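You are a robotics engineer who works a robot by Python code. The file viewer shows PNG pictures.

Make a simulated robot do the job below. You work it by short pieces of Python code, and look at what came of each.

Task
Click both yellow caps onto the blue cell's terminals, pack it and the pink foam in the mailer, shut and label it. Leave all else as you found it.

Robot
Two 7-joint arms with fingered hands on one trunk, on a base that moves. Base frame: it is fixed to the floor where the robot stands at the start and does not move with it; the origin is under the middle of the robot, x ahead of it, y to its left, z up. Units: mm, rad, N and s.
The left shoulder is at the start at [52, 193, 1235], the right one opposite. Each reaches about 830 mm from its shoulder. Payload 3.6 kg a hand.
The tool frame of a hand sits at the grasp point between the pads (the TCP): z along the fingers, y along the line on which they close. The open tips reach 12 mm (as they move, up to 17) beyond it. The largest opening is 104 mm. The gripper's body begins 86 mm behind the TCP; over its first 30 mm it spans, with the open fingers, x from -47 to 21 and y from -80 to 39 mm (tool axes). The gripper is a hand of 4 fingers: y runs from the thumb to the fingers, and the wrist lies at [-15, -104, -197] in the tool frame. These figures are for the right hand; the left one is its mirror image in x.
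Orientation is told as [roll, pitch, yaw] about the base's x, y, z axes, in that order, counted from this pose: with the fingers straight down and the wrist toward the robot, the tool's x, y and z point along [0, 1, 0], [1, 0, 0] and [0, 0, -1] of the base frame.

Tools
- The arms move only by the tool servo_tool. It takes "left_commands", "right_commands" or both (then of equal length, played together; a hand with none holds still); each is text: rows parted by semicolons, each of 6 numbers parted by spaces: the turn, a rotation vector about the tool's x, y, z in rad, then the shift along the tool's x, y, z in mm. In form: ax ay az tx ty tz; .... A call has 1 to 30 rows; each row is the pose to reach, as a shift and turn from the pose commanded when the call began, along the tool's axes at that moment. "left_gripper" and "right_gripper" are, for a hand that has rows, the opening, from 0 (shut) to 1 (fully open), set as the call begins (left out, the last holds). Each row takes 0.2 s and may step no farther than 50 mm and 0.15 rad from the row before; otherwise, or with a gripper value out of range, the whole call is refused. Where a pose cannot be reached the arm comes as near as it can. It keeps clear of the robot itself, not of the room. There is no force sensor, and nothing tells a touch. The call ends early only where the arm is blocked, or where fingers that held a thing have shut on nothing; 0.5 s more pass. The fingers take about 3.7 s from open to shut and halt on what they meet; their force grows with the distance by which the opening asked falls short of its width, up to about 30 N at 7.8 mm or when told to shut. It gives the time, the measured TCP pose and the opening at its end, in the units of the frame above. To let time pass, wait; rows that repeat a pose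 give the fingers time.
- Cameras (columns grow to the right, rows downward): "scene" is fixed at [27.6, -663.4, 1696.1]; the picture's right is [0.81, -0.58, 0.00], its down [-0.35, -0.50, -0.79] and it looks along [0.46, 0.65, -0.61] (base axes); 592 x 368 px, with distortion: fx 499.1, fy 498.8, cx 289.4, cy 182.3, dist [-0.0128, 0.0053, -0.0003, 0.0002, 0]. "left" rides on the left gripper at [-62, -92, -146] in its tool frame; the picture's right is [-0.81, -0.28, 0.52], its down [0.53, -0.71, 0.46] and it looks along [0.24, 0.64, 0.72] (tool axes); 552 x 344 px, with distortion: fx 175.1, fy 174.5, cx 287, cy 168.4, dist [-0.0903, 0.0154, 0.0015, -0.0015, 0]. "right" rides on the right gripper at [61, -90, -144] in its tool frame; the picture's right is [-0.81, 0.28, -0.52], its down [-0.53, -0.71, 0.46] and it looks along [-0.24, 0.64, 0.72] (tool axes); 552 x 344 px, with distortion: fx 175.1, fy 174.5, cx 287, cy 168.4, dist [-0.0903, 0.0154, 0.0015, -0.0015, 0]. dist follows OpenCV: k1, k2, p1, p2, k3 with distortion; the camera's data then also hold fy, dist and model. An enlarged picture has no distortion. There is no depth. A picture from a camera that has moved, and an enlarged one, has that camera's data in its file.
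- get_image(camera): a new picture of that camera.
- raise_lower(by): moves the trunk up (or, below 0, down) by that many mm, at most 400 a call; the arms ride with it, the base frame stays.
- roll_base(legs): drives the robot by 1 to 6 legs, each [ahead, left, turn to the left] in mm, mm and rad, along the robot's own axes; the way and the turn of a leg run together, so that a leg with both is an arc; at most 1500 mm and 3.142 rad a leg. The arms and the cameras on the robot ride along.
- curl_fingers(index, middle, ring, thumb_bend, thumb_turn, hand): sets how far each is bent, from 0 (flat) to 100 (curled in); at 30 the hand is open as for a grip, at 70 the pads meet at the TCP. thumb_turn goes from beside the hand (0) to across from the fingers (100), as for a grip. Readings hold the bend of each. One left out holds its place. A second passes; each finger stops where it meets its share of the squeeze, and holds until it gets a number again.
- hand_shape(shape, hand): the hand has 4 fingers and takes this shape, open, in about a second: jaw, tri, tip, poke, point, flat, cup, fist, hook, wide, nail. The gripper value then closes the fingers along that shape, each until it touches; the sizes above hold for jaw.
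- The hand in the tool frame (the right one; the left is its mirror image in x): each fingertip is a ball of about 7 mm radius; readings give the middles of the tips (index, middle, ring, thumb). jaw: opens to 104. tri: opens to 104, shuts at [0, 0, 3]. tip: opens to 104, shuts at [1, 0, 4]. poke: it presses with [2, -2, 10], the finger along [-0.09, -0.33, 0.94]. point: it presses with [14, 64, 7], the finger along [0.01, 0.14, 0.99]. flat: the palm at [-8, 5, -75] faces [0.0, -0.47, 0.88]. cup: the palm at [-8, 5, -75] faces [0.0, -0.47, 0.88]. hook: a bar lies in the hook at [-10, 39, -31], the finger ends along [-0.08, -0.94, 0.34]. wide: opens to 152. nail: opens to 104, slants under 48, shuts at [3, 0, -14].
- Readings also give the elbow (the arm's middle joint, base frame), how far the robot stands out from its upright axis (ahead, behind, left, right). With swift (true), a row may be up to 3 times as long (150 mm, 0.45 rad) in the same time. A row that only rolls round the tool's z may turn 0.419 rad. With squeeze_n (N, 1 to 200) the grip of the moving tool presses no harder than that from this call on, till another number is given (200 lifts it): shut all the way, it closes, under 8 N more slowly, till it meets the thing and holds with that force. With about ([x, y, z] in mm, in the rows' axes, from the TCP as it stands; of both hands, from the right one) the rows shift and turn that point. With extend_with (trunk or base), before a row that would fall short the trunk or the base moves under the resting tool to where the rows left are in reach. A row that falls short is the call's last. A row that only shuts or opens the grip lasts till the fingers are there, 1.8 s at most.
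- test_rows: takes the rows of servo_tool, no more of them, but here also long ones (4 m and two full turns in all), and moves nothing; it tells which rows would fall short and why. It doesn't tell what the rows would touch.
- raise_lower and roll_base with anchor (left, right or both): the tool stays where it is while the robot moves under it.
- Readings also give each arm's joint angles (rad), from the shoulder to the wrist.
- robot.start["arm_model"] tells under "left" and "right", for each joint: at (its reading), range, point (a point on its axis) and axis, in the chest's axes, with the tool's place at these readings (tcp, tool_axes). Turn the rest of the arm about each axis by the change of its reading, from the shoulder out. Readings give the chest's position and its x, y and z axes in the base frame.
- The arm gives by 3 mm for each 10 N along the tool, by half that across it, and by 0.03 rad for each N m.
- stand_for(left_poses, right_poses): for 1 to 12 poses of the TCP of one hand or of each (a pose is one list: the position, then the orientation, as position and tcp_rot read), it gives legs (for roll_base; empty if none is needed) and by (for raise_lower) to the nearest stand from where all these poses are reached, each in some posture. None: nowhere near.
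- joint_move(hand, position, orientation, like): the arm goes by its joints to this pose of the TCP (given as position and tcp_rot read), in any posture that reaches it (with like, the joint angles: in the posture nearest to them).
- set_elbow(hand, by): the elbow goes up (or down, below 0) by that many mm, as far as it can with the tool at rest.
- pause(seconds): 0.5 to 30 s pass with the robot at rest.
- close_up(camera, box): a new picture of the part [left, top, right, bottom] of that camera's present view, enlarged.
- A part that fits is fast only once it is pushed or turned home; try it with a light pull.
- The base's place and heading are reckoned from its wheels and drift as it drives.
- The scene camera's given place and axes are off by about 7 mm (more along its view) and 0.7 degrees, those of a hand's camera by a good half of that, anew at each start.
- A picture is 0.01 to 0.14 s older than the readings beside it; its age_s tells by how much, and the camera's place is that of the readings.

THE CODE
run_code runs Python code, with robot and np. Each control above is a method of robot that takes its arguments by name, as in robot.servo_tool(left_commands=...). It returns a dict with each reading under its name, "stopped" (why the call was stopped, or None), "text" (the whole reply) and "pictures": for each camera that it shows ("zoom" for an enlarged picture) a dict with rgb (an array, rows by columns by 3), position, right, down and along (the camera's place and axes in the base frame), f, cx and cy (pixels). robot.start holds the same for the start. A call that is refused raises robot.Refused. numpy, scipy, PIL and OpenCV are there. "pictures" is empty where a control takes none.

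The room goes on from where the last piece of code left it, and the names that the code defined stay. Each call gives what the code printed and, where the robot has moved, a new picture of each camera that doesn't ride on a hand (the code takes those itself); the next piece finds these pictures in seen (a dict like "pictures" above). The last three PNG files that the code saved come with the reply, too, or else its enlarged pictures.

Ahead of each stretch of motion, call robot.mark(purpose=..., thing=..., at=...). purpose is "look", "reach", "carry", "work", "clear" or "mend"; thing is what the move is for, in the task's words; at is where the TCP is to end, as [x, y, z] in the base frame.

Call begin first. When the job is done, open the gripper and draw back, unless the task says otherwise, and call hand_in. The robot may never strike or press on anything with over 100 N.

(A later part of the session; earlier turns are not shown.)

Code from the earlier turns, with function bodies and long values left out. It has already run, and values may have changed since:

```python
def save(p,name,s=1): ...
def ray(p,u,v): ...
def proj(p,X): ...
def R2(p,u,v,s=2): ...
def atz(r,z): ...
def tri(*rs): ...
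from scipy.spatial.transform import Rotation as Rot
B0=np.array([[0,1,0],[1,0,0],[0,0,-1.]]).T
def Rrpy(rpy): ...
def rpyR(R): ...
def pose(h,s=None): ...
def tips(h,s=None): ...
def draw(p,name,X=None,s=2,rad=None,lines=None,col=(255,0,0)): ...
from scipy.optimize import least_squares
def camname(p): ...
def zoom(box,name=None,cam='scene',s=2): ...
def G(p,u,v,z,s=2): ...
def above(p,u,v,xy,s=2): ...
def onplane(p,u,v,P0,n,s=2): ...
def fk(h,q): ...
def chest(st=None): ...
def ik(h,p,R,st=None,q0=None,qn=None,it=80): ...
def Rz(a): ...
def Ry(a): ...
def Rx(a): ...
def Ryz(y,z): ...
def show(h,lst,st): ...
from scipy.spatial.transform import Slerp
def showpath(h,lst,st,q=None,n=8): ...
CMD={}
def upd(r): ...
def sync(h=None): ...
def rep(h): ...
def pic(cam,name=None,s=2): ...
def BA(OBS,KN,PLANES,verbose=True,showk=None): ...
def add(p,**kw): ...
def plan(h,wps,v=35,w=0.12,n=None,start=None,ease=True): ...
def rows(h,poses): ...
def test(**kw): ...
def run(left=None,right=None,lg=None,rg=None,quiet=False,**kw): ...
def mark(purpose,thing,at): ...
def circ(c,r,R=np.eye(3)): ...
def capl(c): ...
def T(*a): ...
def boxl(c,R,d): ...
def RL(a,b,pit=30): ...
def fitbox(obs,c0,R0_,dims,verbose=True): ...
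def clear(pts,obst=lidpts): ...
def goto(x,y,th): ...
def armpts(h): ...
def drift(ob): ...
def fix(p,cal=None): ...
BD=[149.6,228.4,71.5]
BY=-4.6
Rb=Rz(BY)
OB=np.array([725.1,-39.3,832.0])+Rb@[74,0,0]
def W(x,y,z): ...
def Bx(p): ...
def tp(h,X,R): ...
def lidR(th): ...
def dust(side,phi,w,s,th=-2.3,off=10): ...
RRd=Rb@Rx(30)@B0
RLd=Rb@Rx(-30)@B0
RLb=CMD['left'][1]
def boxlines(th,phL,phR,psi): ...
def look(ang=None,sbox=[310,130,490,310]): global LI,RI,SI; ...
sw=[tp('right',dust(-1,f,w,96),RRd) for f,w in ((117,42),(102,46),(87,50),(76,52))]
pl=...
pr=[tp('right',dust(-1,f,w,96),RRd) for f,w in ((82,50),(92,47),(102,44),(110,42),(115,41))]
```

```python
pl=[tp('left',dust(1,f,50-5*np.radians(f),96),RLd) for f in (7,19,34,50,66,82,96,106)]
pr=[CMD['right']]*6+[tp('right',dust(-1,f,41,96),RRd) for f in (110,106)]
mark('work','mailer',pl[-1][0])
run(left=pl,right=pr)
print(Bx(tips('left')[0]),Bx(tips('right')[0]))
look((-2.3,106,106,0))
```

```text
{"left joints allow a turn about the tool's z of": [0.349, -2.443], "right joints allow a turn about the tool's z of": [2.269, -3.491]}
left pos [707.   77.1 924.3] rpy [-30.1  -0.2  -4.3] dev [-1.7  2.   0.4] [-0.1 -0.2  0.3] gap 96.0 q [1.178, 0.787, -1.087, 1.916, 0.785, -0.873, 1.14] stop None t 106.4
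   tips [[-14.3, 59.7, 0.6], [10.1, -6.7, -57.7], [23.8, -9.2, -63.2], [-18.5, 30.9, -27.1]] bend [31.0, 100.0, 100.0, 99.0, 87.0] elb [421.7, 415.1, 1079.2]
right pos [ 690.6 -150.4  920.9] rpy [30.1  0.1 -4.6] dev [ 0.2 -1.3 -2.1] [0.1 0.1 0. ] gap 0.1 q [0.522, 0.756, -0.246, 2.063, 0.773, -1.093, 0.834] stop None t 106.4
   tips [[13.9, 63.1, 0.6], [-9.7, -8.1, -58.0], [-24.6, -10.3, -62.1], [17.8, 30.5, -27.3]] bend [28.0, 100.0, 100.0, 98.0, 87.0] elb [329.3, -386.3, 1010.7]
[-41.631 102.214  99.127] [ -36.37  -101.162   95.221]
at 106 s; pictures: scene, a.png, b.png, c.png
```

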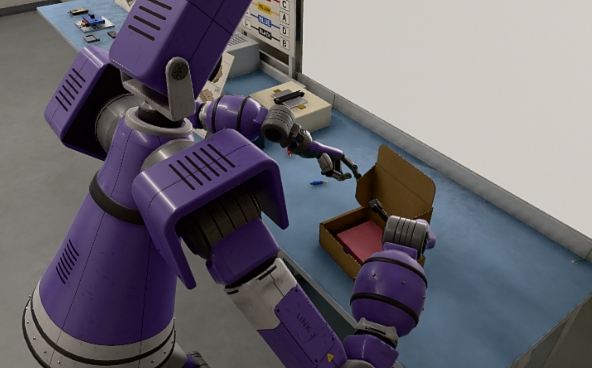

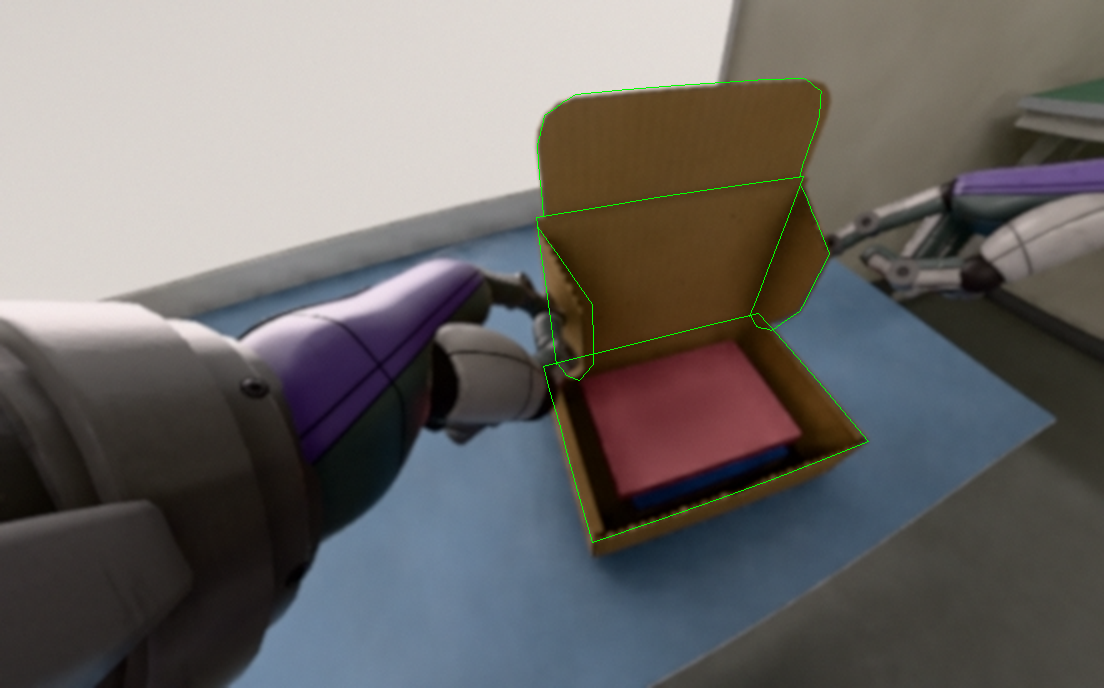

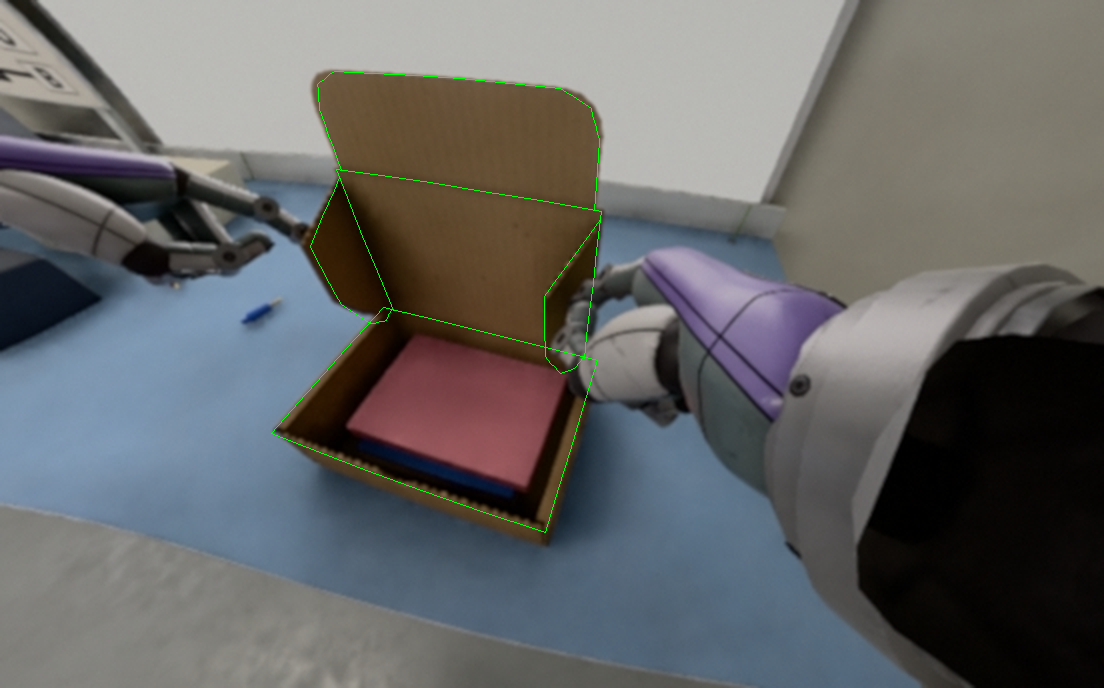

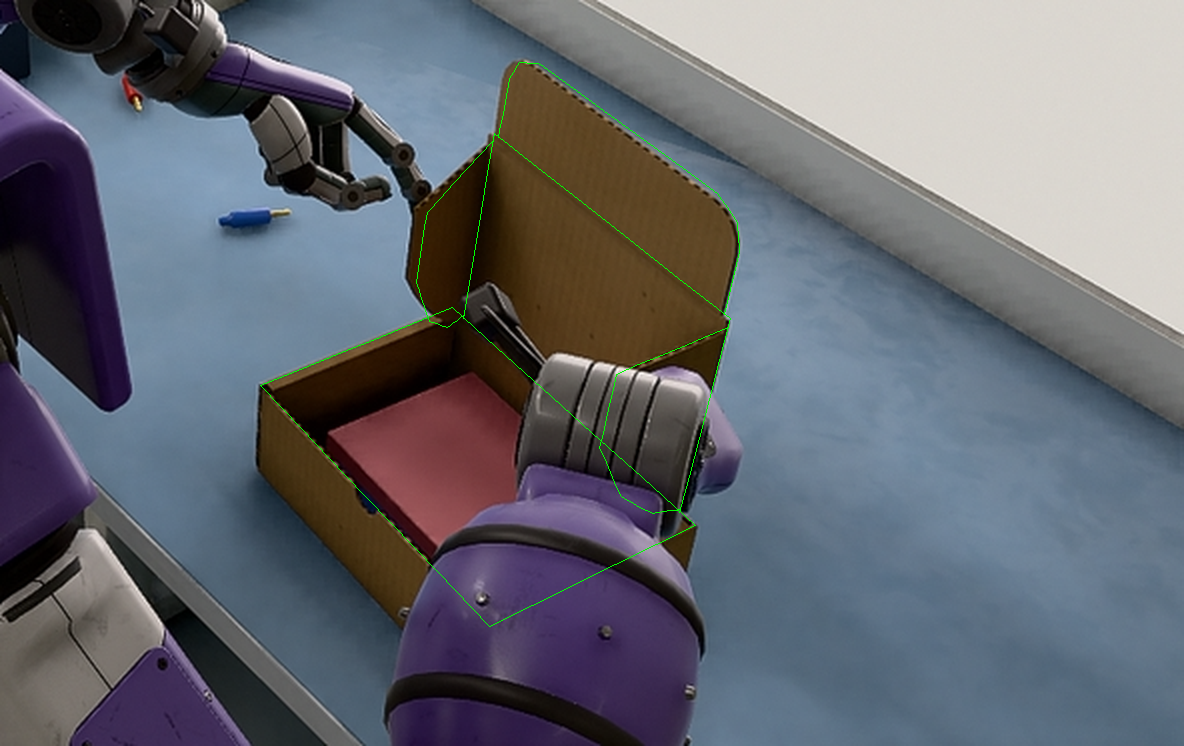

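```python
ths=(1,7,14,21,26)
pl=[tp('left',dust(1,107,41,96,th=t),RLd) for t in ths]
pr=[tp('right',dust(-1,105,41,96,th=t),RRd) for t in ths]
mark('work','mailer',tp('left',dust(1,107,41,96,th=55),RLd)[0])
run(left=pl,right=pr)
print(Bx(tips('left')[0]),Bx(tips('right')[0]))
look((26,102,102,0))
```

```text
{"left joints allow a turn about the tool's z of": [0.524, -2.269], "right joints allow a turn about the tool's z of": [2.094, -3.665]}
left pos [665.   77.8 896. ] rpy [-30.2  -0.2  -4.5] dev [-1.8  0.1  1.9] [-0.2 -0.2  0.1] gap 96.0 q [1.045, 0.843, -1.087, 2.023, 0.651, -0.838, 1.211] stop None t 107.9
   tips [[-14.1, 62.9, -0.3], [10.1, -6.7, -57.7], [23.8, -9.2, -63.2], [-18.5, 30.9, -27.1]] bend [29.0, 100.0, 100.0, 99.0, 87.0] elb [395.1, 428.5, 1067.0]
right pos [ 649.3 -146.3  892.5] rpy [30.   0.1 -4.6] dev [ 0.5  0.1 -0.7] [0.  0.1 0. ] gap 0.1 q [0.333, 0.77, -0.211, 2.154, 0.698, -1.011, 0.857] stop None t 107.9
   tips [[13.7, 61.6, -0.7], [-9.7, -8.1, -58.0], [-24.6, -10.3, -62.1], [17.8, 30.5, -27.3]] bend [29.0, 100.0, 100.0, 98.0, 87.0] elb [287.5, -390.9, 1007.0]
[-80.405  99.948  71.539] [ -79.363 -101.205   67.838]
at 108 s; pictures: scene, a.png, b.png, c.png
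```

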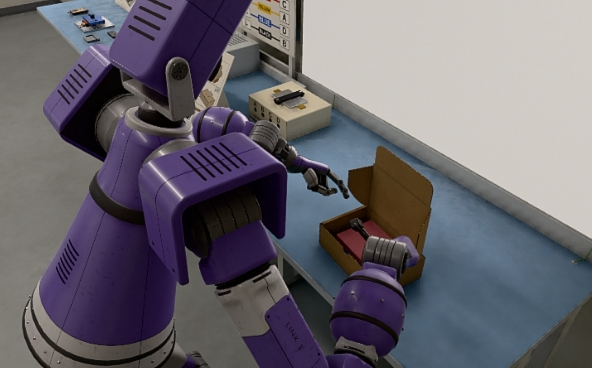

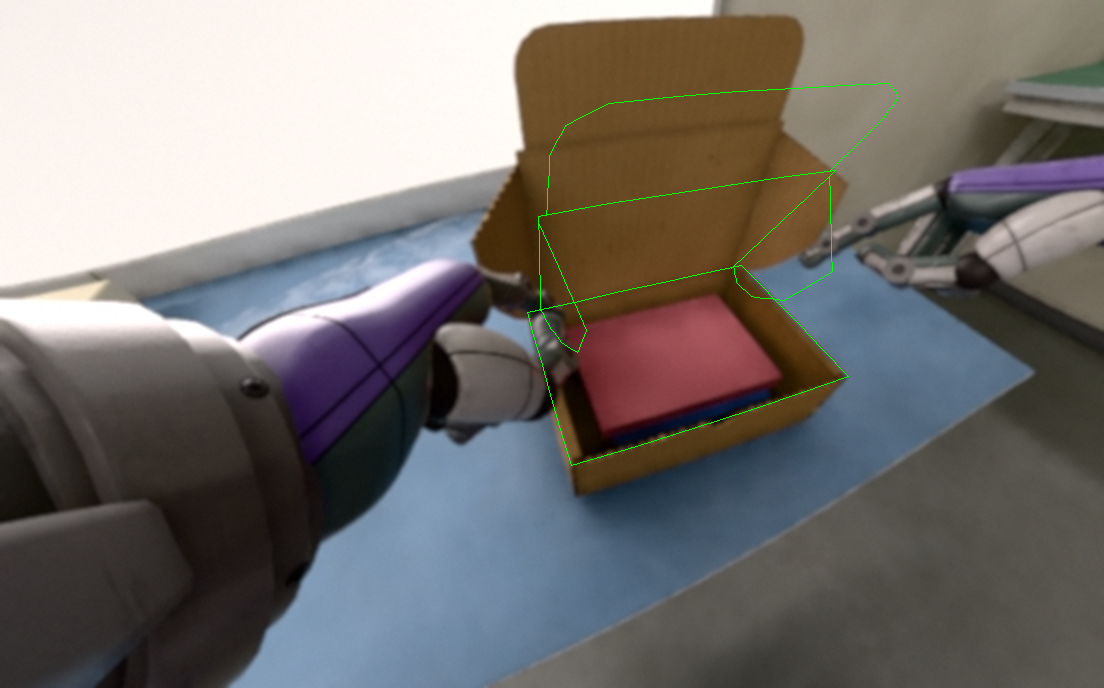

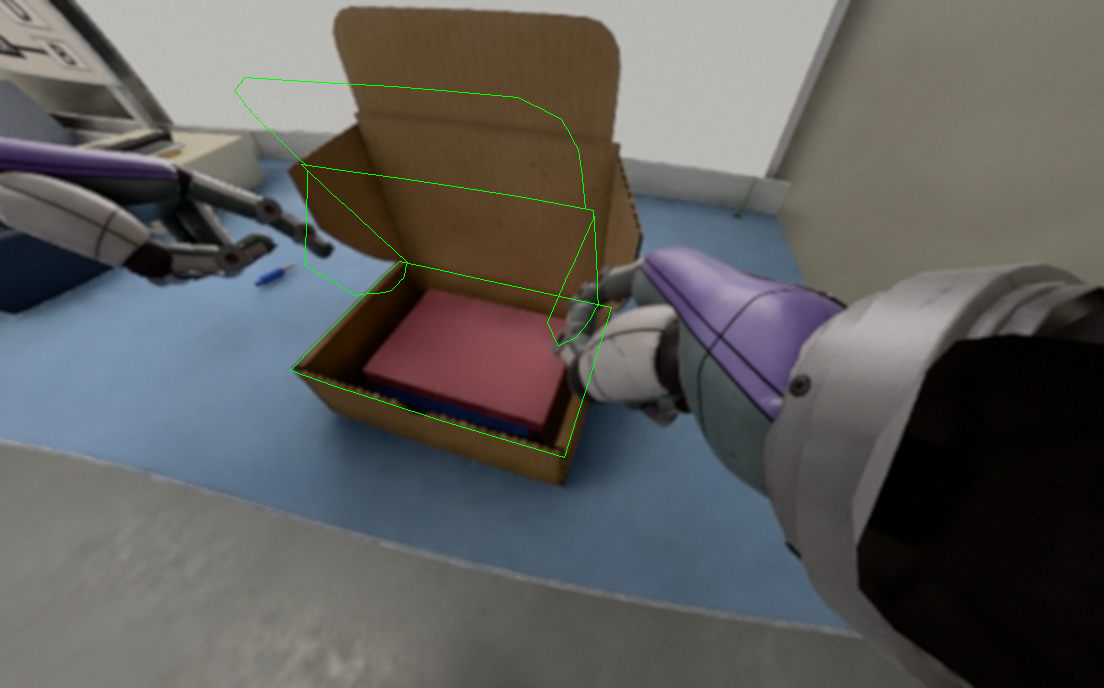

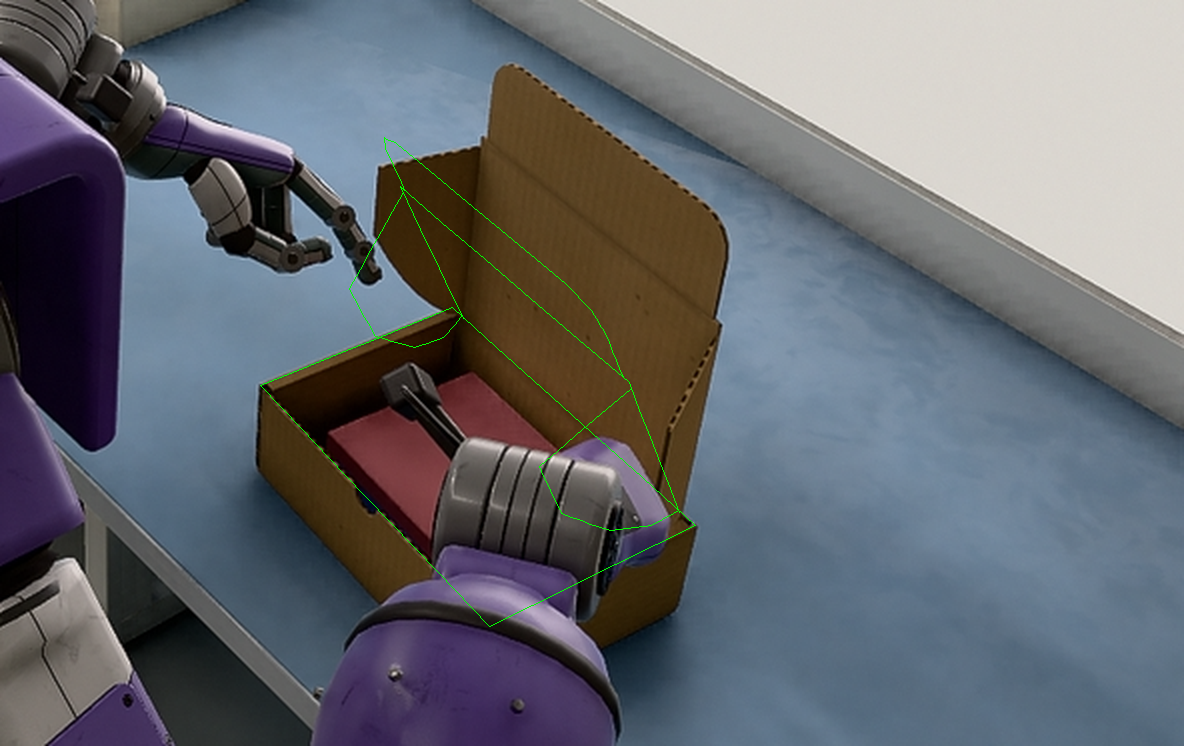

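```python
def ang(side,X,th=0):
    v=lidR(th).T@Bx(X);return v,np.degrees(np.arctan2(-v[0],side*v[1]-101.5))
dl=T((LI,471,244),(RI,288,171),(SI,378,166))[0];dr=T((LI,848,184),(RI,641,235),(SI,667,432))[0]
ll=T((LI,516,153),(RI,355,113),(SI,481,138))[0];lr=T((LI,783,120),(RI,620,145),(SI,721,324))[0]
print(Bx(ll),Bx(lr));print(ang(1,dl),ang(-1,dr))
z=zoom([330,175,385,215],'a.png')
z=zoom([90,85,200,150],'b.png',cam='right')
z=zoom([350,50,470,160],'c.png',cam='left')
```

```text
[ -2.758 101.773 143.829] [  -1.388 -102.18   143.787]
(array([-48.022, 141.638, 113.438]), np.float64(50.11031632209052)) (array([ -57.222, -128.944,  114.325]), np.float64(64.3772923920341))
at 108 s; pictures: a.png, b.png, c.png
```

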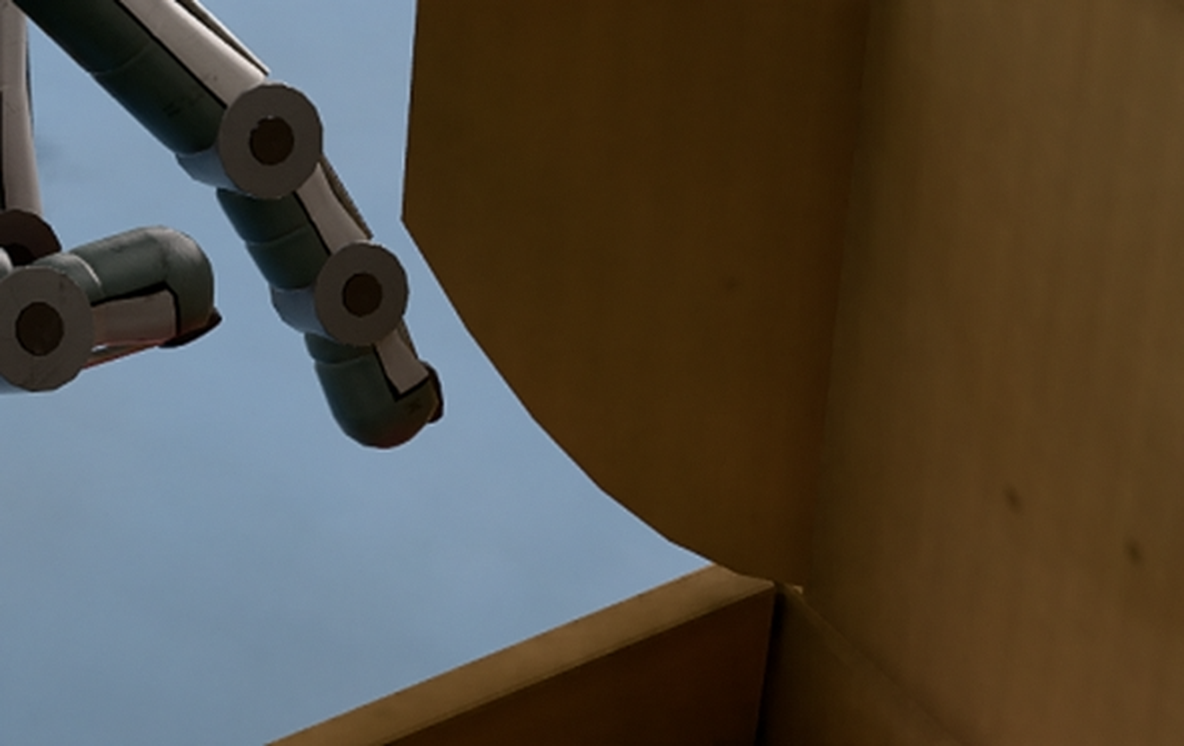

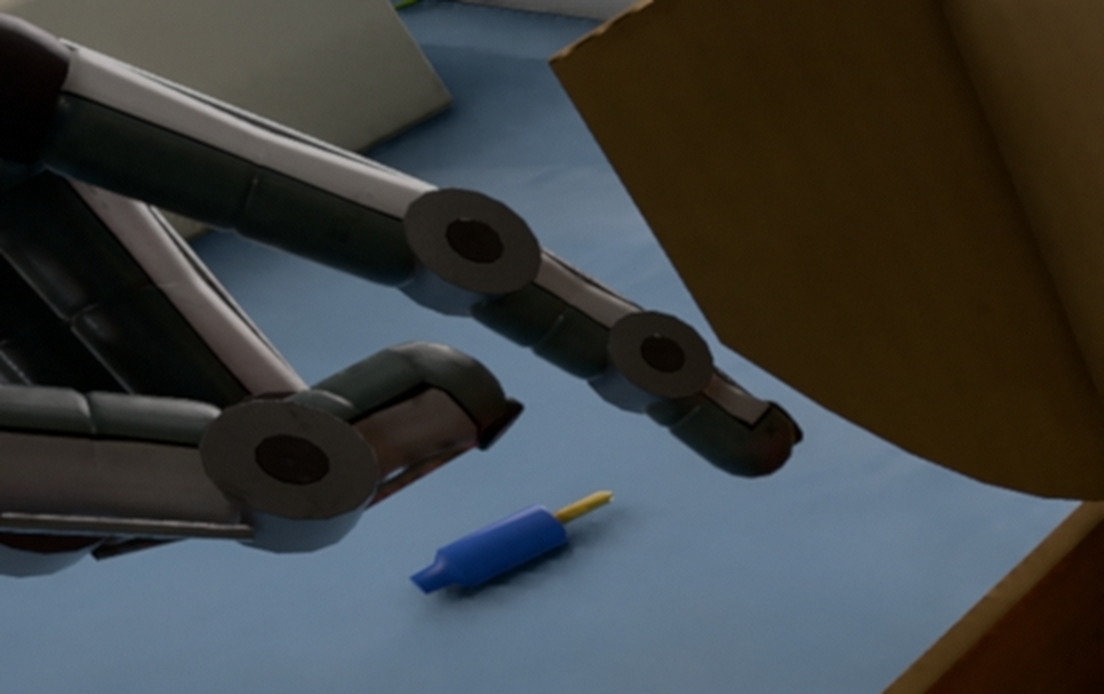

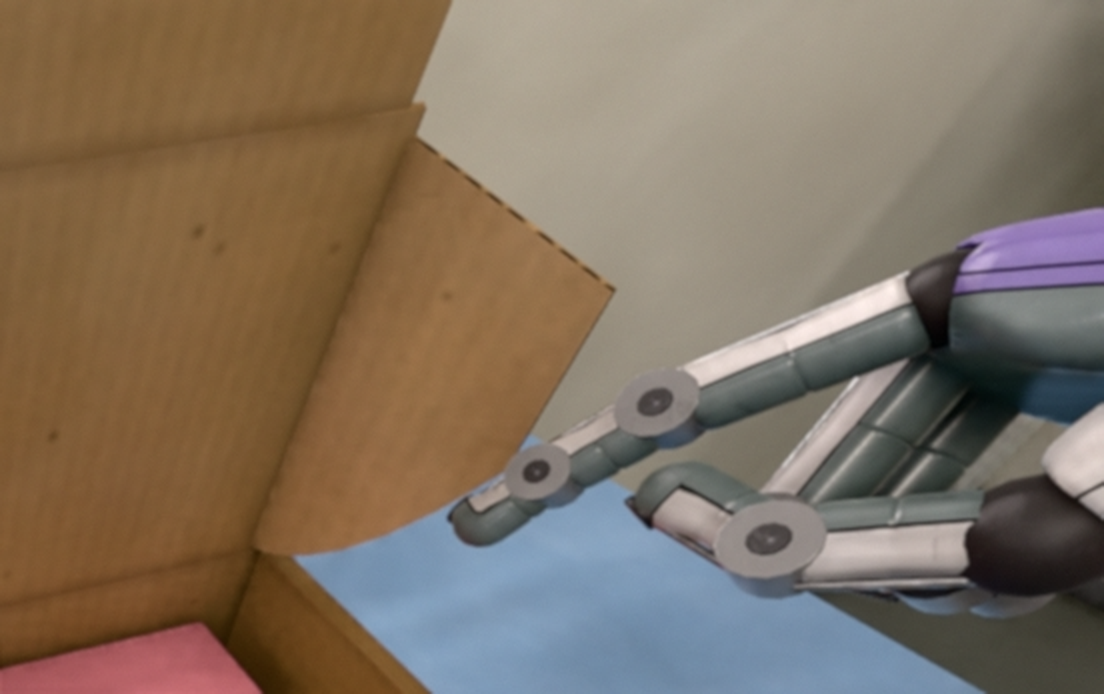

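```python
def tuck(psi,d,y,th=0,off=10):
    f=np.radians(psi);v=np.array([0,y,144.])+d*np.array([-np.sin(f),0,np.cos(f)])+off*np.array([np.cos(f),0,np.sin(f)])
    return W(*(lidR(th)@v))
RLb=Rb@Rz(-22)@Ry(-48)@Rx(-8)@B0
sl=Slerp([0,1],Rot.from_matrix([RLd,RLb]))
pr=plan('right',[tp('right',W(-76,-112,140),RRd),tp('right',W(-25,-124,195),RRd),tp('right',W(15,-114,198),RRd),tp('right',W(15,-62,196),RRd)],v=34)
pl=plan('left',[tp('left',W(-45,50,74),sl(0.75).as_matrix()),tp('left',W(-9,35,74),RLb)],n=len(pr))
sw=[tp('right',tuck(f,52-5*np.radians(f),-62),RRd) for f in (6,18,33,49,65,81,96,109,120,128,132)]
print(len(pl),len(pr));test(left=pl+[pl[-1]]*(len(pr)+len(sw)-len(pl)),right=pr+sw)
mark('reach','mailer',pr[-1][0])
run(left=pl,right=pr)
print(Bx(tips('left')[0]),Bx(tips('right')[0]))
look((0,50,64,0))
```

```text
9 9
every row is in reach
left fingertips at the last pose, as now bent (base frame): [[791.0, -10.0, 908.0], [728.0, 58.0, 893.0], [731.0, 73.0, 893.0], [754.0, 9.0, 903.0]]
right fingertips at the last pose, as now bent (base frame): [[759.0, -105.0, 956.0], [685.0, -149.0, 994.0], [682.0, -164.0, 990.0], [727.0, -113.0, 981.0]]
{"left joints allow a turn about the tool's z of": [4.887, -1.047], "right joints allow a turn about the tool's z of": [2.269, -3.316]}
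left pos [761.3  20.2 859.1] rpy [ -8.7 -47.9 -26.2] dev [-1.2 -1.  -0.9] [-0.3  0.3 -0.1] gap 96.0 q [0.653, 0.38, -0.723, 1.529, -0.578, -0.037, 1.148] stop None t 110.9
   tips [[-14.1, 62.9, -0.3], [10.1, -6.7, -57.7], [23.8, -9.2, -63.2], [-18.5, 30.9, -27.1]] bend [29.0, 100.0, 100.0, 99.0, 87.0] elb [346.9, 306.4, 958.4]
right pos [ 748.3 -117.1 1021.4] rpy [30.   0.1 -4.6] dev [ 1.8 -1.5 -0. ] [0.  0.1 0. ] gap 0.1 q [0.948, 0.679, -0.375, 1.974, 0.834, -1.349, 0.92] stop None t 110.9
   tips [[13.7, 61.6, -0.7], [-9.7, -8.1, -58.0], [-24.8, -10.1, -63.1], [17.8, 30.5, -27.3]] bend [29.0, 100.0, 100.0, 98.0, 87.0] elb [426.2, -359.9, 1041.9]
[-10.254  34.438  75.391] [ 16.976 -64.16  196.738]
at 111 s; pictures: scene, a.png, b.png, c.png
```

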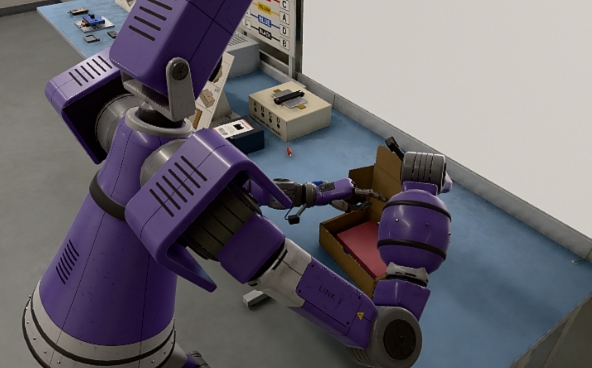

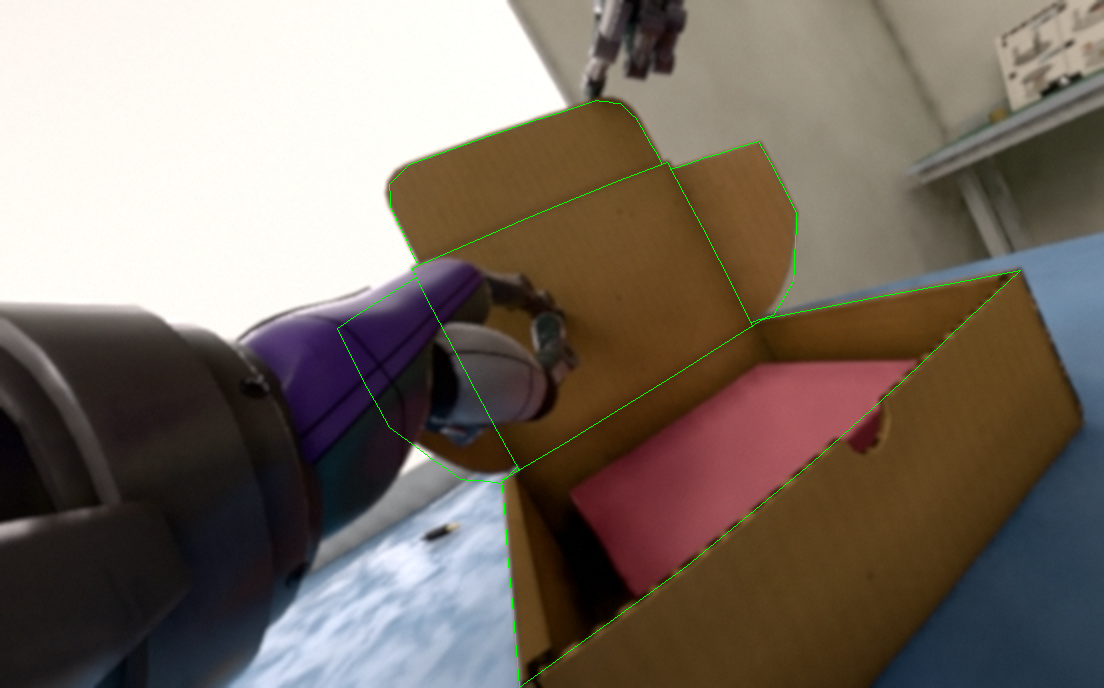

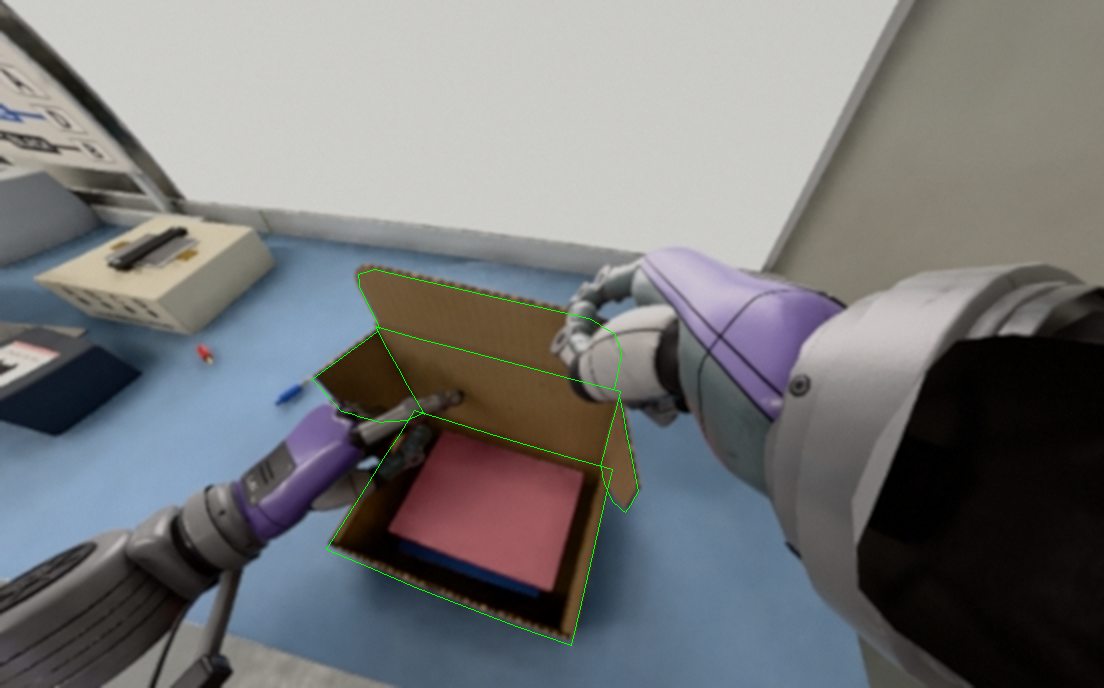

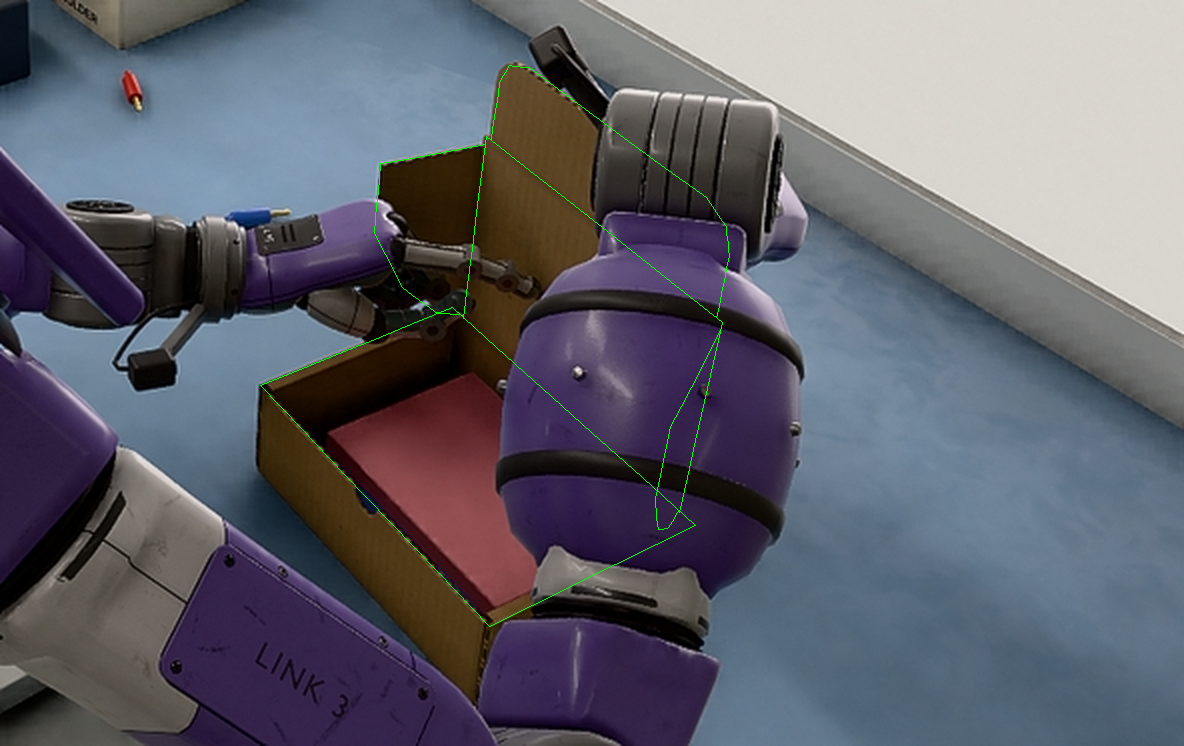

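```python
sw=[tp('right',tuck(f,52-5*np.radians(f),-62),RRd) for f in (6,18,33,49,65,81,96,109,120,129,135)]
pl=[tp('left',W(-7.5,35,74),RLb)]*6+[tp('left',W(x,y,z),RLb) for x,y,z in ((-10,36,73),(-20,39,70),(-34,44,66),(-48,50,64),(-56,55,63))]
mark('work','mailer',sw[-1][0])
run(left=pl,right=sw)
print(Bx(tips('left')[0]),Bx(tips('right')[0]))
look((0,50,64,135))
```

```text
{"left joints allow a turn about the tool's z of": [4.887, -0.873], "right joints allow a turn about the tool's z of": [2.094, -3.665]}
left pos [715.4  47.  850.1] rpy [ -8.1 -48.1 -26.5] dev [-1.9  2.1  1.1] [-0.1 -0.  -0. ] gap 0.1 q [0.482, 0.44, -0.634, 1.663, -0.597, -0.002, 1.11] stop None t 113.6
   tips [[-14.1, 62.9, -0.3], [10.1, -6.7, -57.7], [23.8, -9.2, -63.2], [-18.5, 30.9, -27.1]] bend [29.0, 100.0, 100.0, 99.0, 87.0] elb [299.5, 322.9, 952.1]
right pos [ 698.8 -114.5  948.5] rpy [29.9 -0.2 -4.7] dev [ 2.6 -2.9  0.4] [-0.1 -0.2 -0.1] gap 95.9 q [0.665, 0.721, -0.361, 2.103, 0.705, -1.192, 0.955] stop None t 113.6
   tips [[13.3, 60.9, 1.1], [-9.7, -8.1, -58.0], [-24.8, -10.1, -63.1], [17.8, 30.5, -27.3]] bend [30.0, 100.0, 100.0, 98.0, 87.0] elb [365.5, -373.0, 1011.6]
[-58.379  57.276  66.428] [-33.281 -65.094 122.361]
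at 114 s; pictures: scene, a.png, b.png, c.png
```

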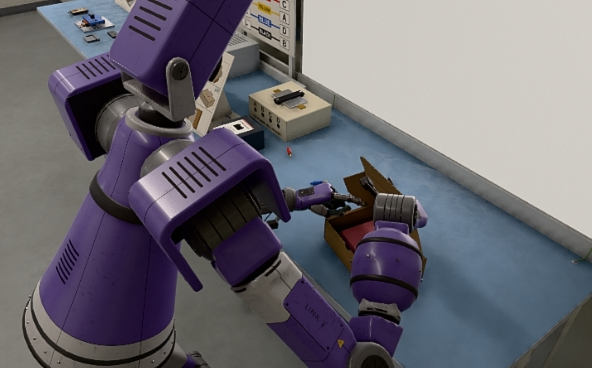

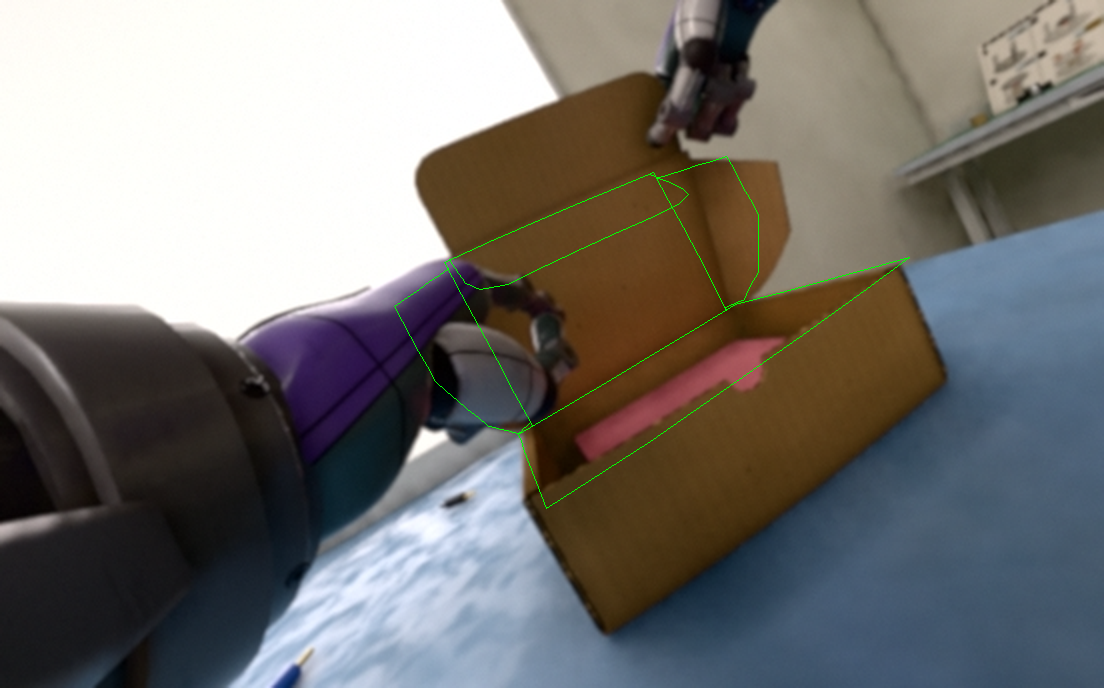

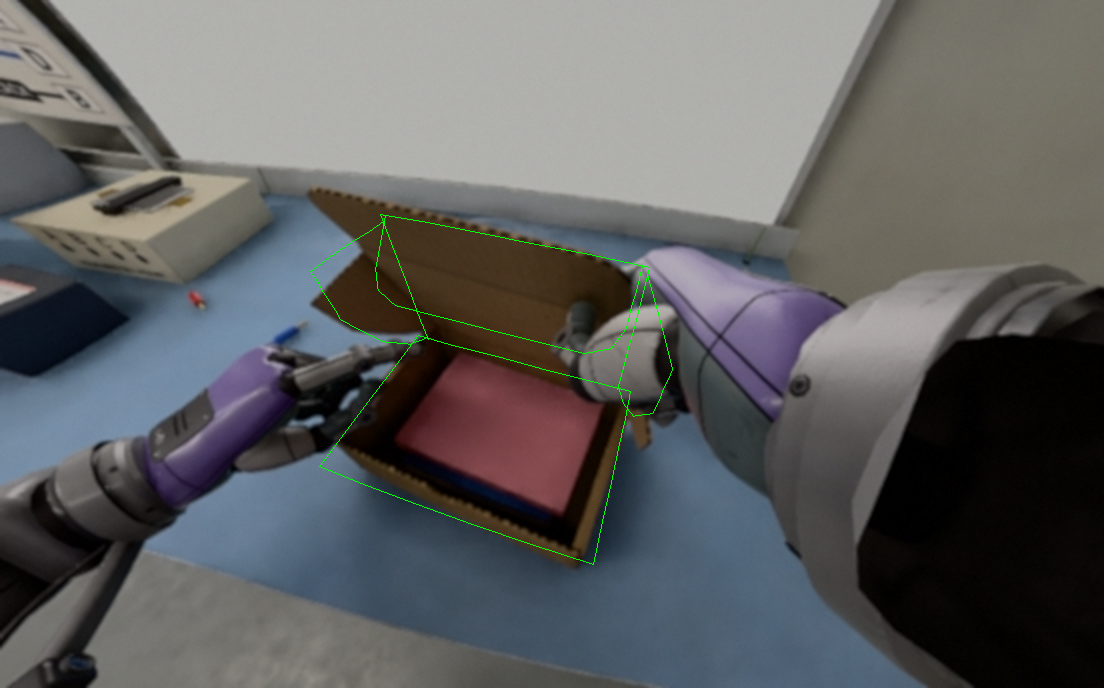

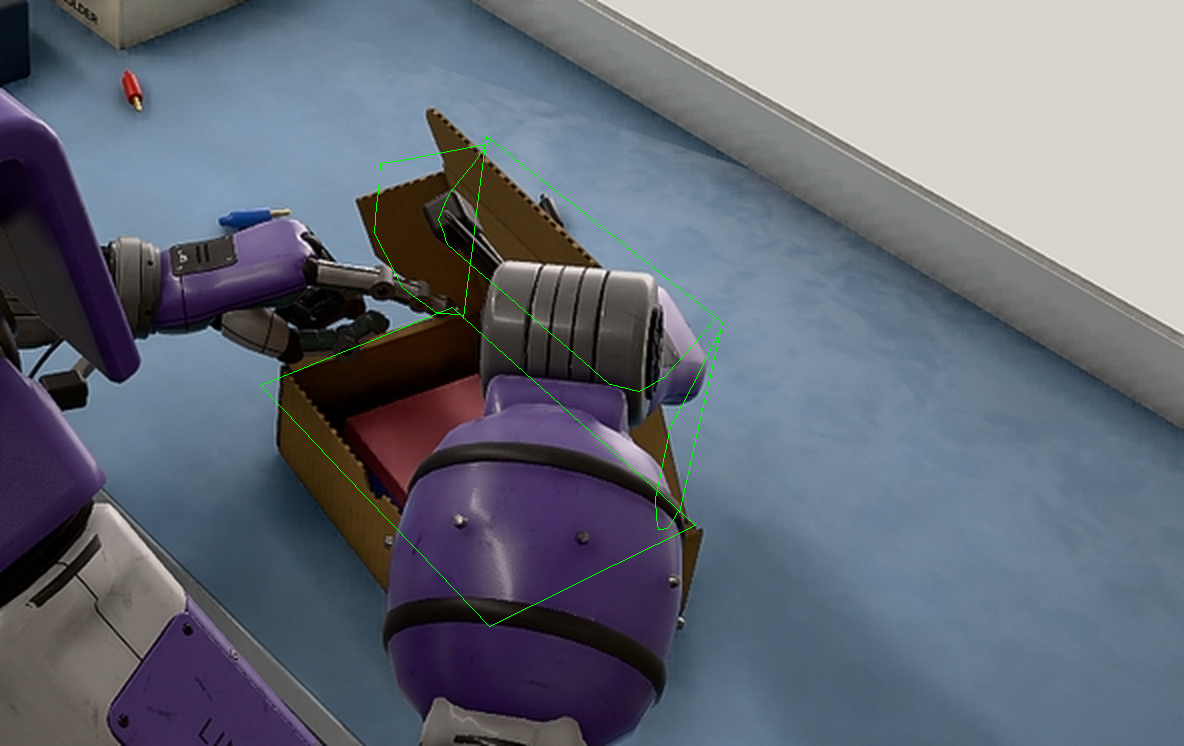

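```python
l35=zoom([190,20,490,330],'a.png',cam='left');r35=zoom([140,80,360,300],'b.png',cam='right');s35=zoom([315,145,445,305],'c.png')
```

```text
at 114 s; pictures: a.png, b.png, c.png
```

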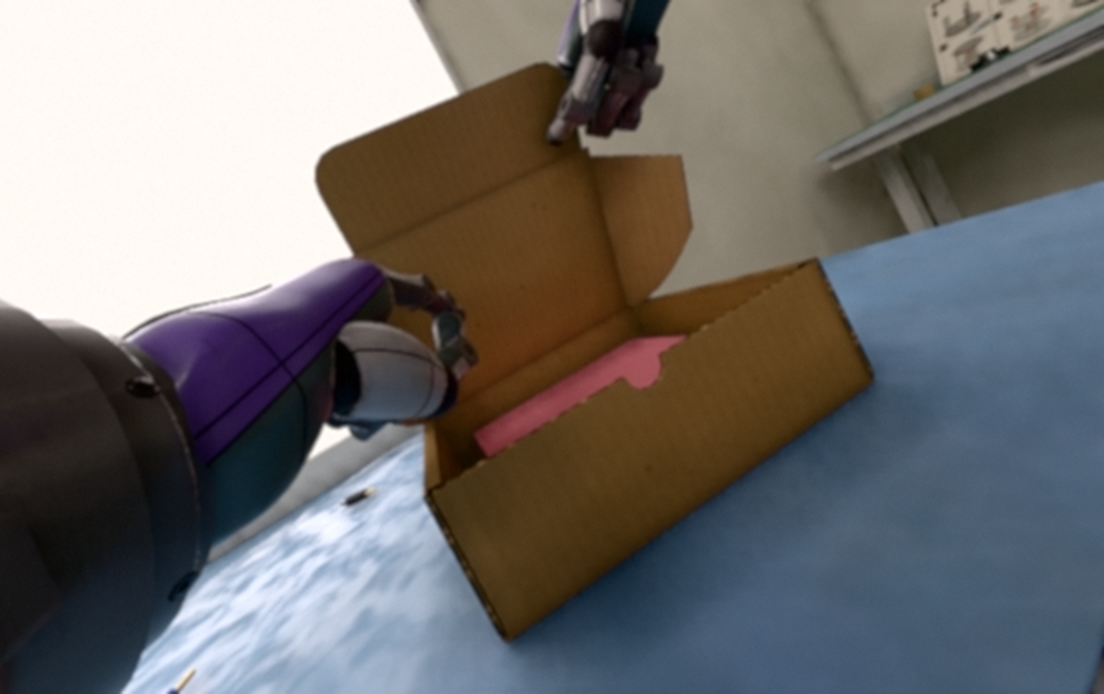

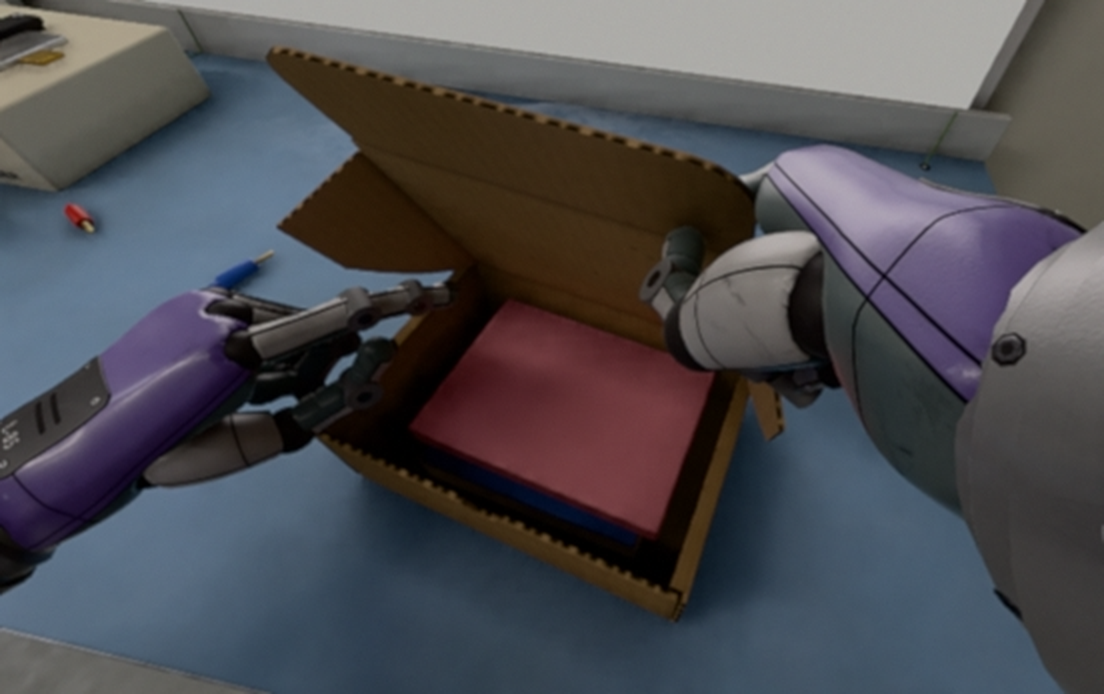

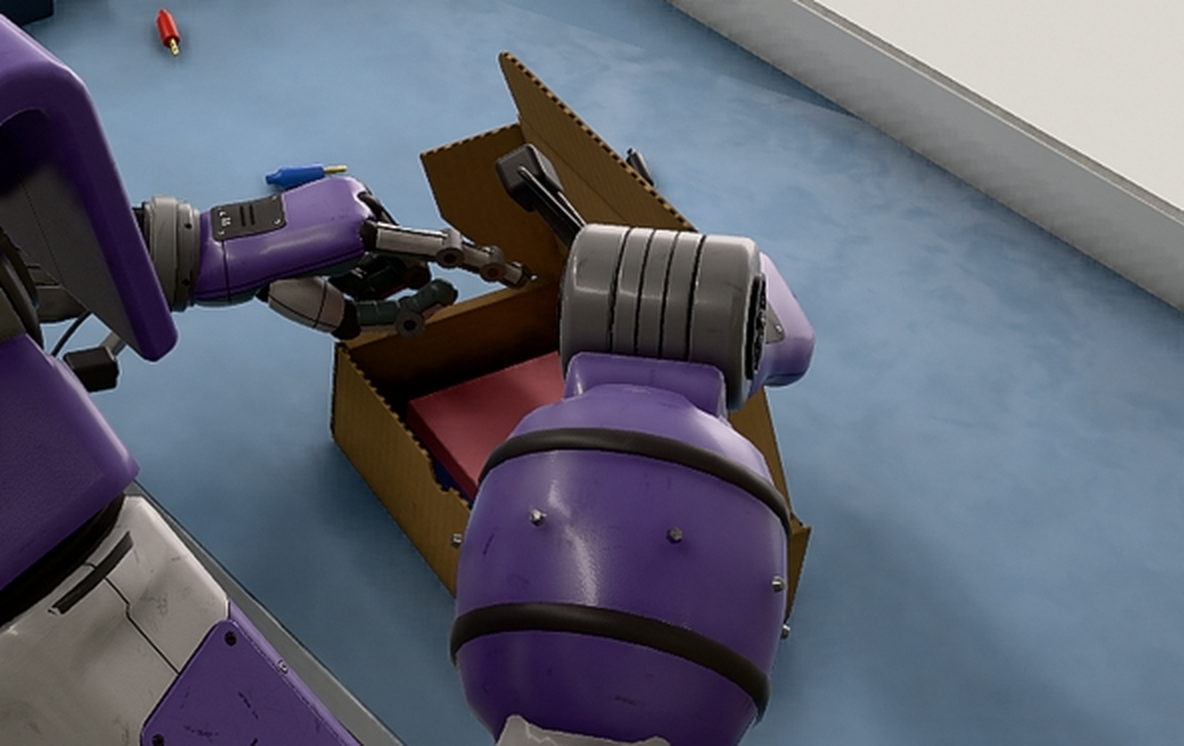

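```python
def fitflat(obs):
    """obs: (pic,u,v,(sx,sy,sz)); box flat on the bench; updates the box frame"""
    global OB,Rb,BY
    d=np.array(BD)/2;c0=OB-Rb@[74,0,35.6]
    def res(x):
        R=Rz(BY+x[2]);return np.concatenate([np.cross(c0+[x[0],x[1],0]+R@(d*np.array(s))-R2(fix(p),u,v)[0],R2(fix(p),u,v)[1]) for p,u,v,s in obs])
    s=least_squares(res,np.zeros(3),loss='soft_l1');print('shift',s.x,np.linalg.norm(res(s.x).reshape(-1,3),axis=1).round(1))
    BY=BY+s.x[2];Rb=Rz(BY);OB=c0+[s.x[0],s.x[1],0]+Rb@[74,0,35.6];print('OB',OB,'yaw',BY)
fitflat([(l35,424,497,(-1,1,1)),(l35,507,642,(-1,1,-1)),(l35,819,257,(-1,-1,1)),(l35,875,380,(-1,-1,-1)),(r35,688,603,(-1,-1,1)),(s35,335,341,(-1,1,1)),(s35,332,440,(-1,1,-1)),(s35,811,528,(1,-1,1))])
ll=T((r35,352,139),(s35,518,115))[0];print(Bx(ll),np.degrees(np.arctan2(-Bx(ll)[0],Bx(ll)[2])))
th=np.degrees(np.arctan2(-Bx(ll)[0],Bx(ll)[2]))
print(ang(1,T((r35,277,227),(s35,420,156))[0],th),ang(-1,T((r35,783,430),(l35,682,155))[0],th))
print(Bx(tips('left')),Bx(tips('right')))
look((th,42,58,3))
```

```text
shift [10.748  0.05  -4.718] [1.2 0.6 1.5 1.9 1.  2.1 1.4 0.4]
OB [808.871 -51.232 832.   ] yaw -9.318275621642307
[-56.015  94.688 141.698] 21.569691879041603
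(array([-43.254, 147.655, 111.648]), np.float64(43.1412527823524)) (array([ -53.794, -129.919,  116.16 ]), np.float64(62.15303310089125))
[[ -73.741   56.578   66.428]
 [-146.623  112.735   50.328]
 [-146.467  127.7     50.81 ]
 [-113.63    68.344   60.764]] [[ -38.662  -63.313  122.361]
 [-103.577 -118.125  161.915]
 [-104.302 -133.867  158.8  ]
 [ -68.217  -75.995  149.131]]
at 114 s; pictures: a.png, b.png, c.png
```

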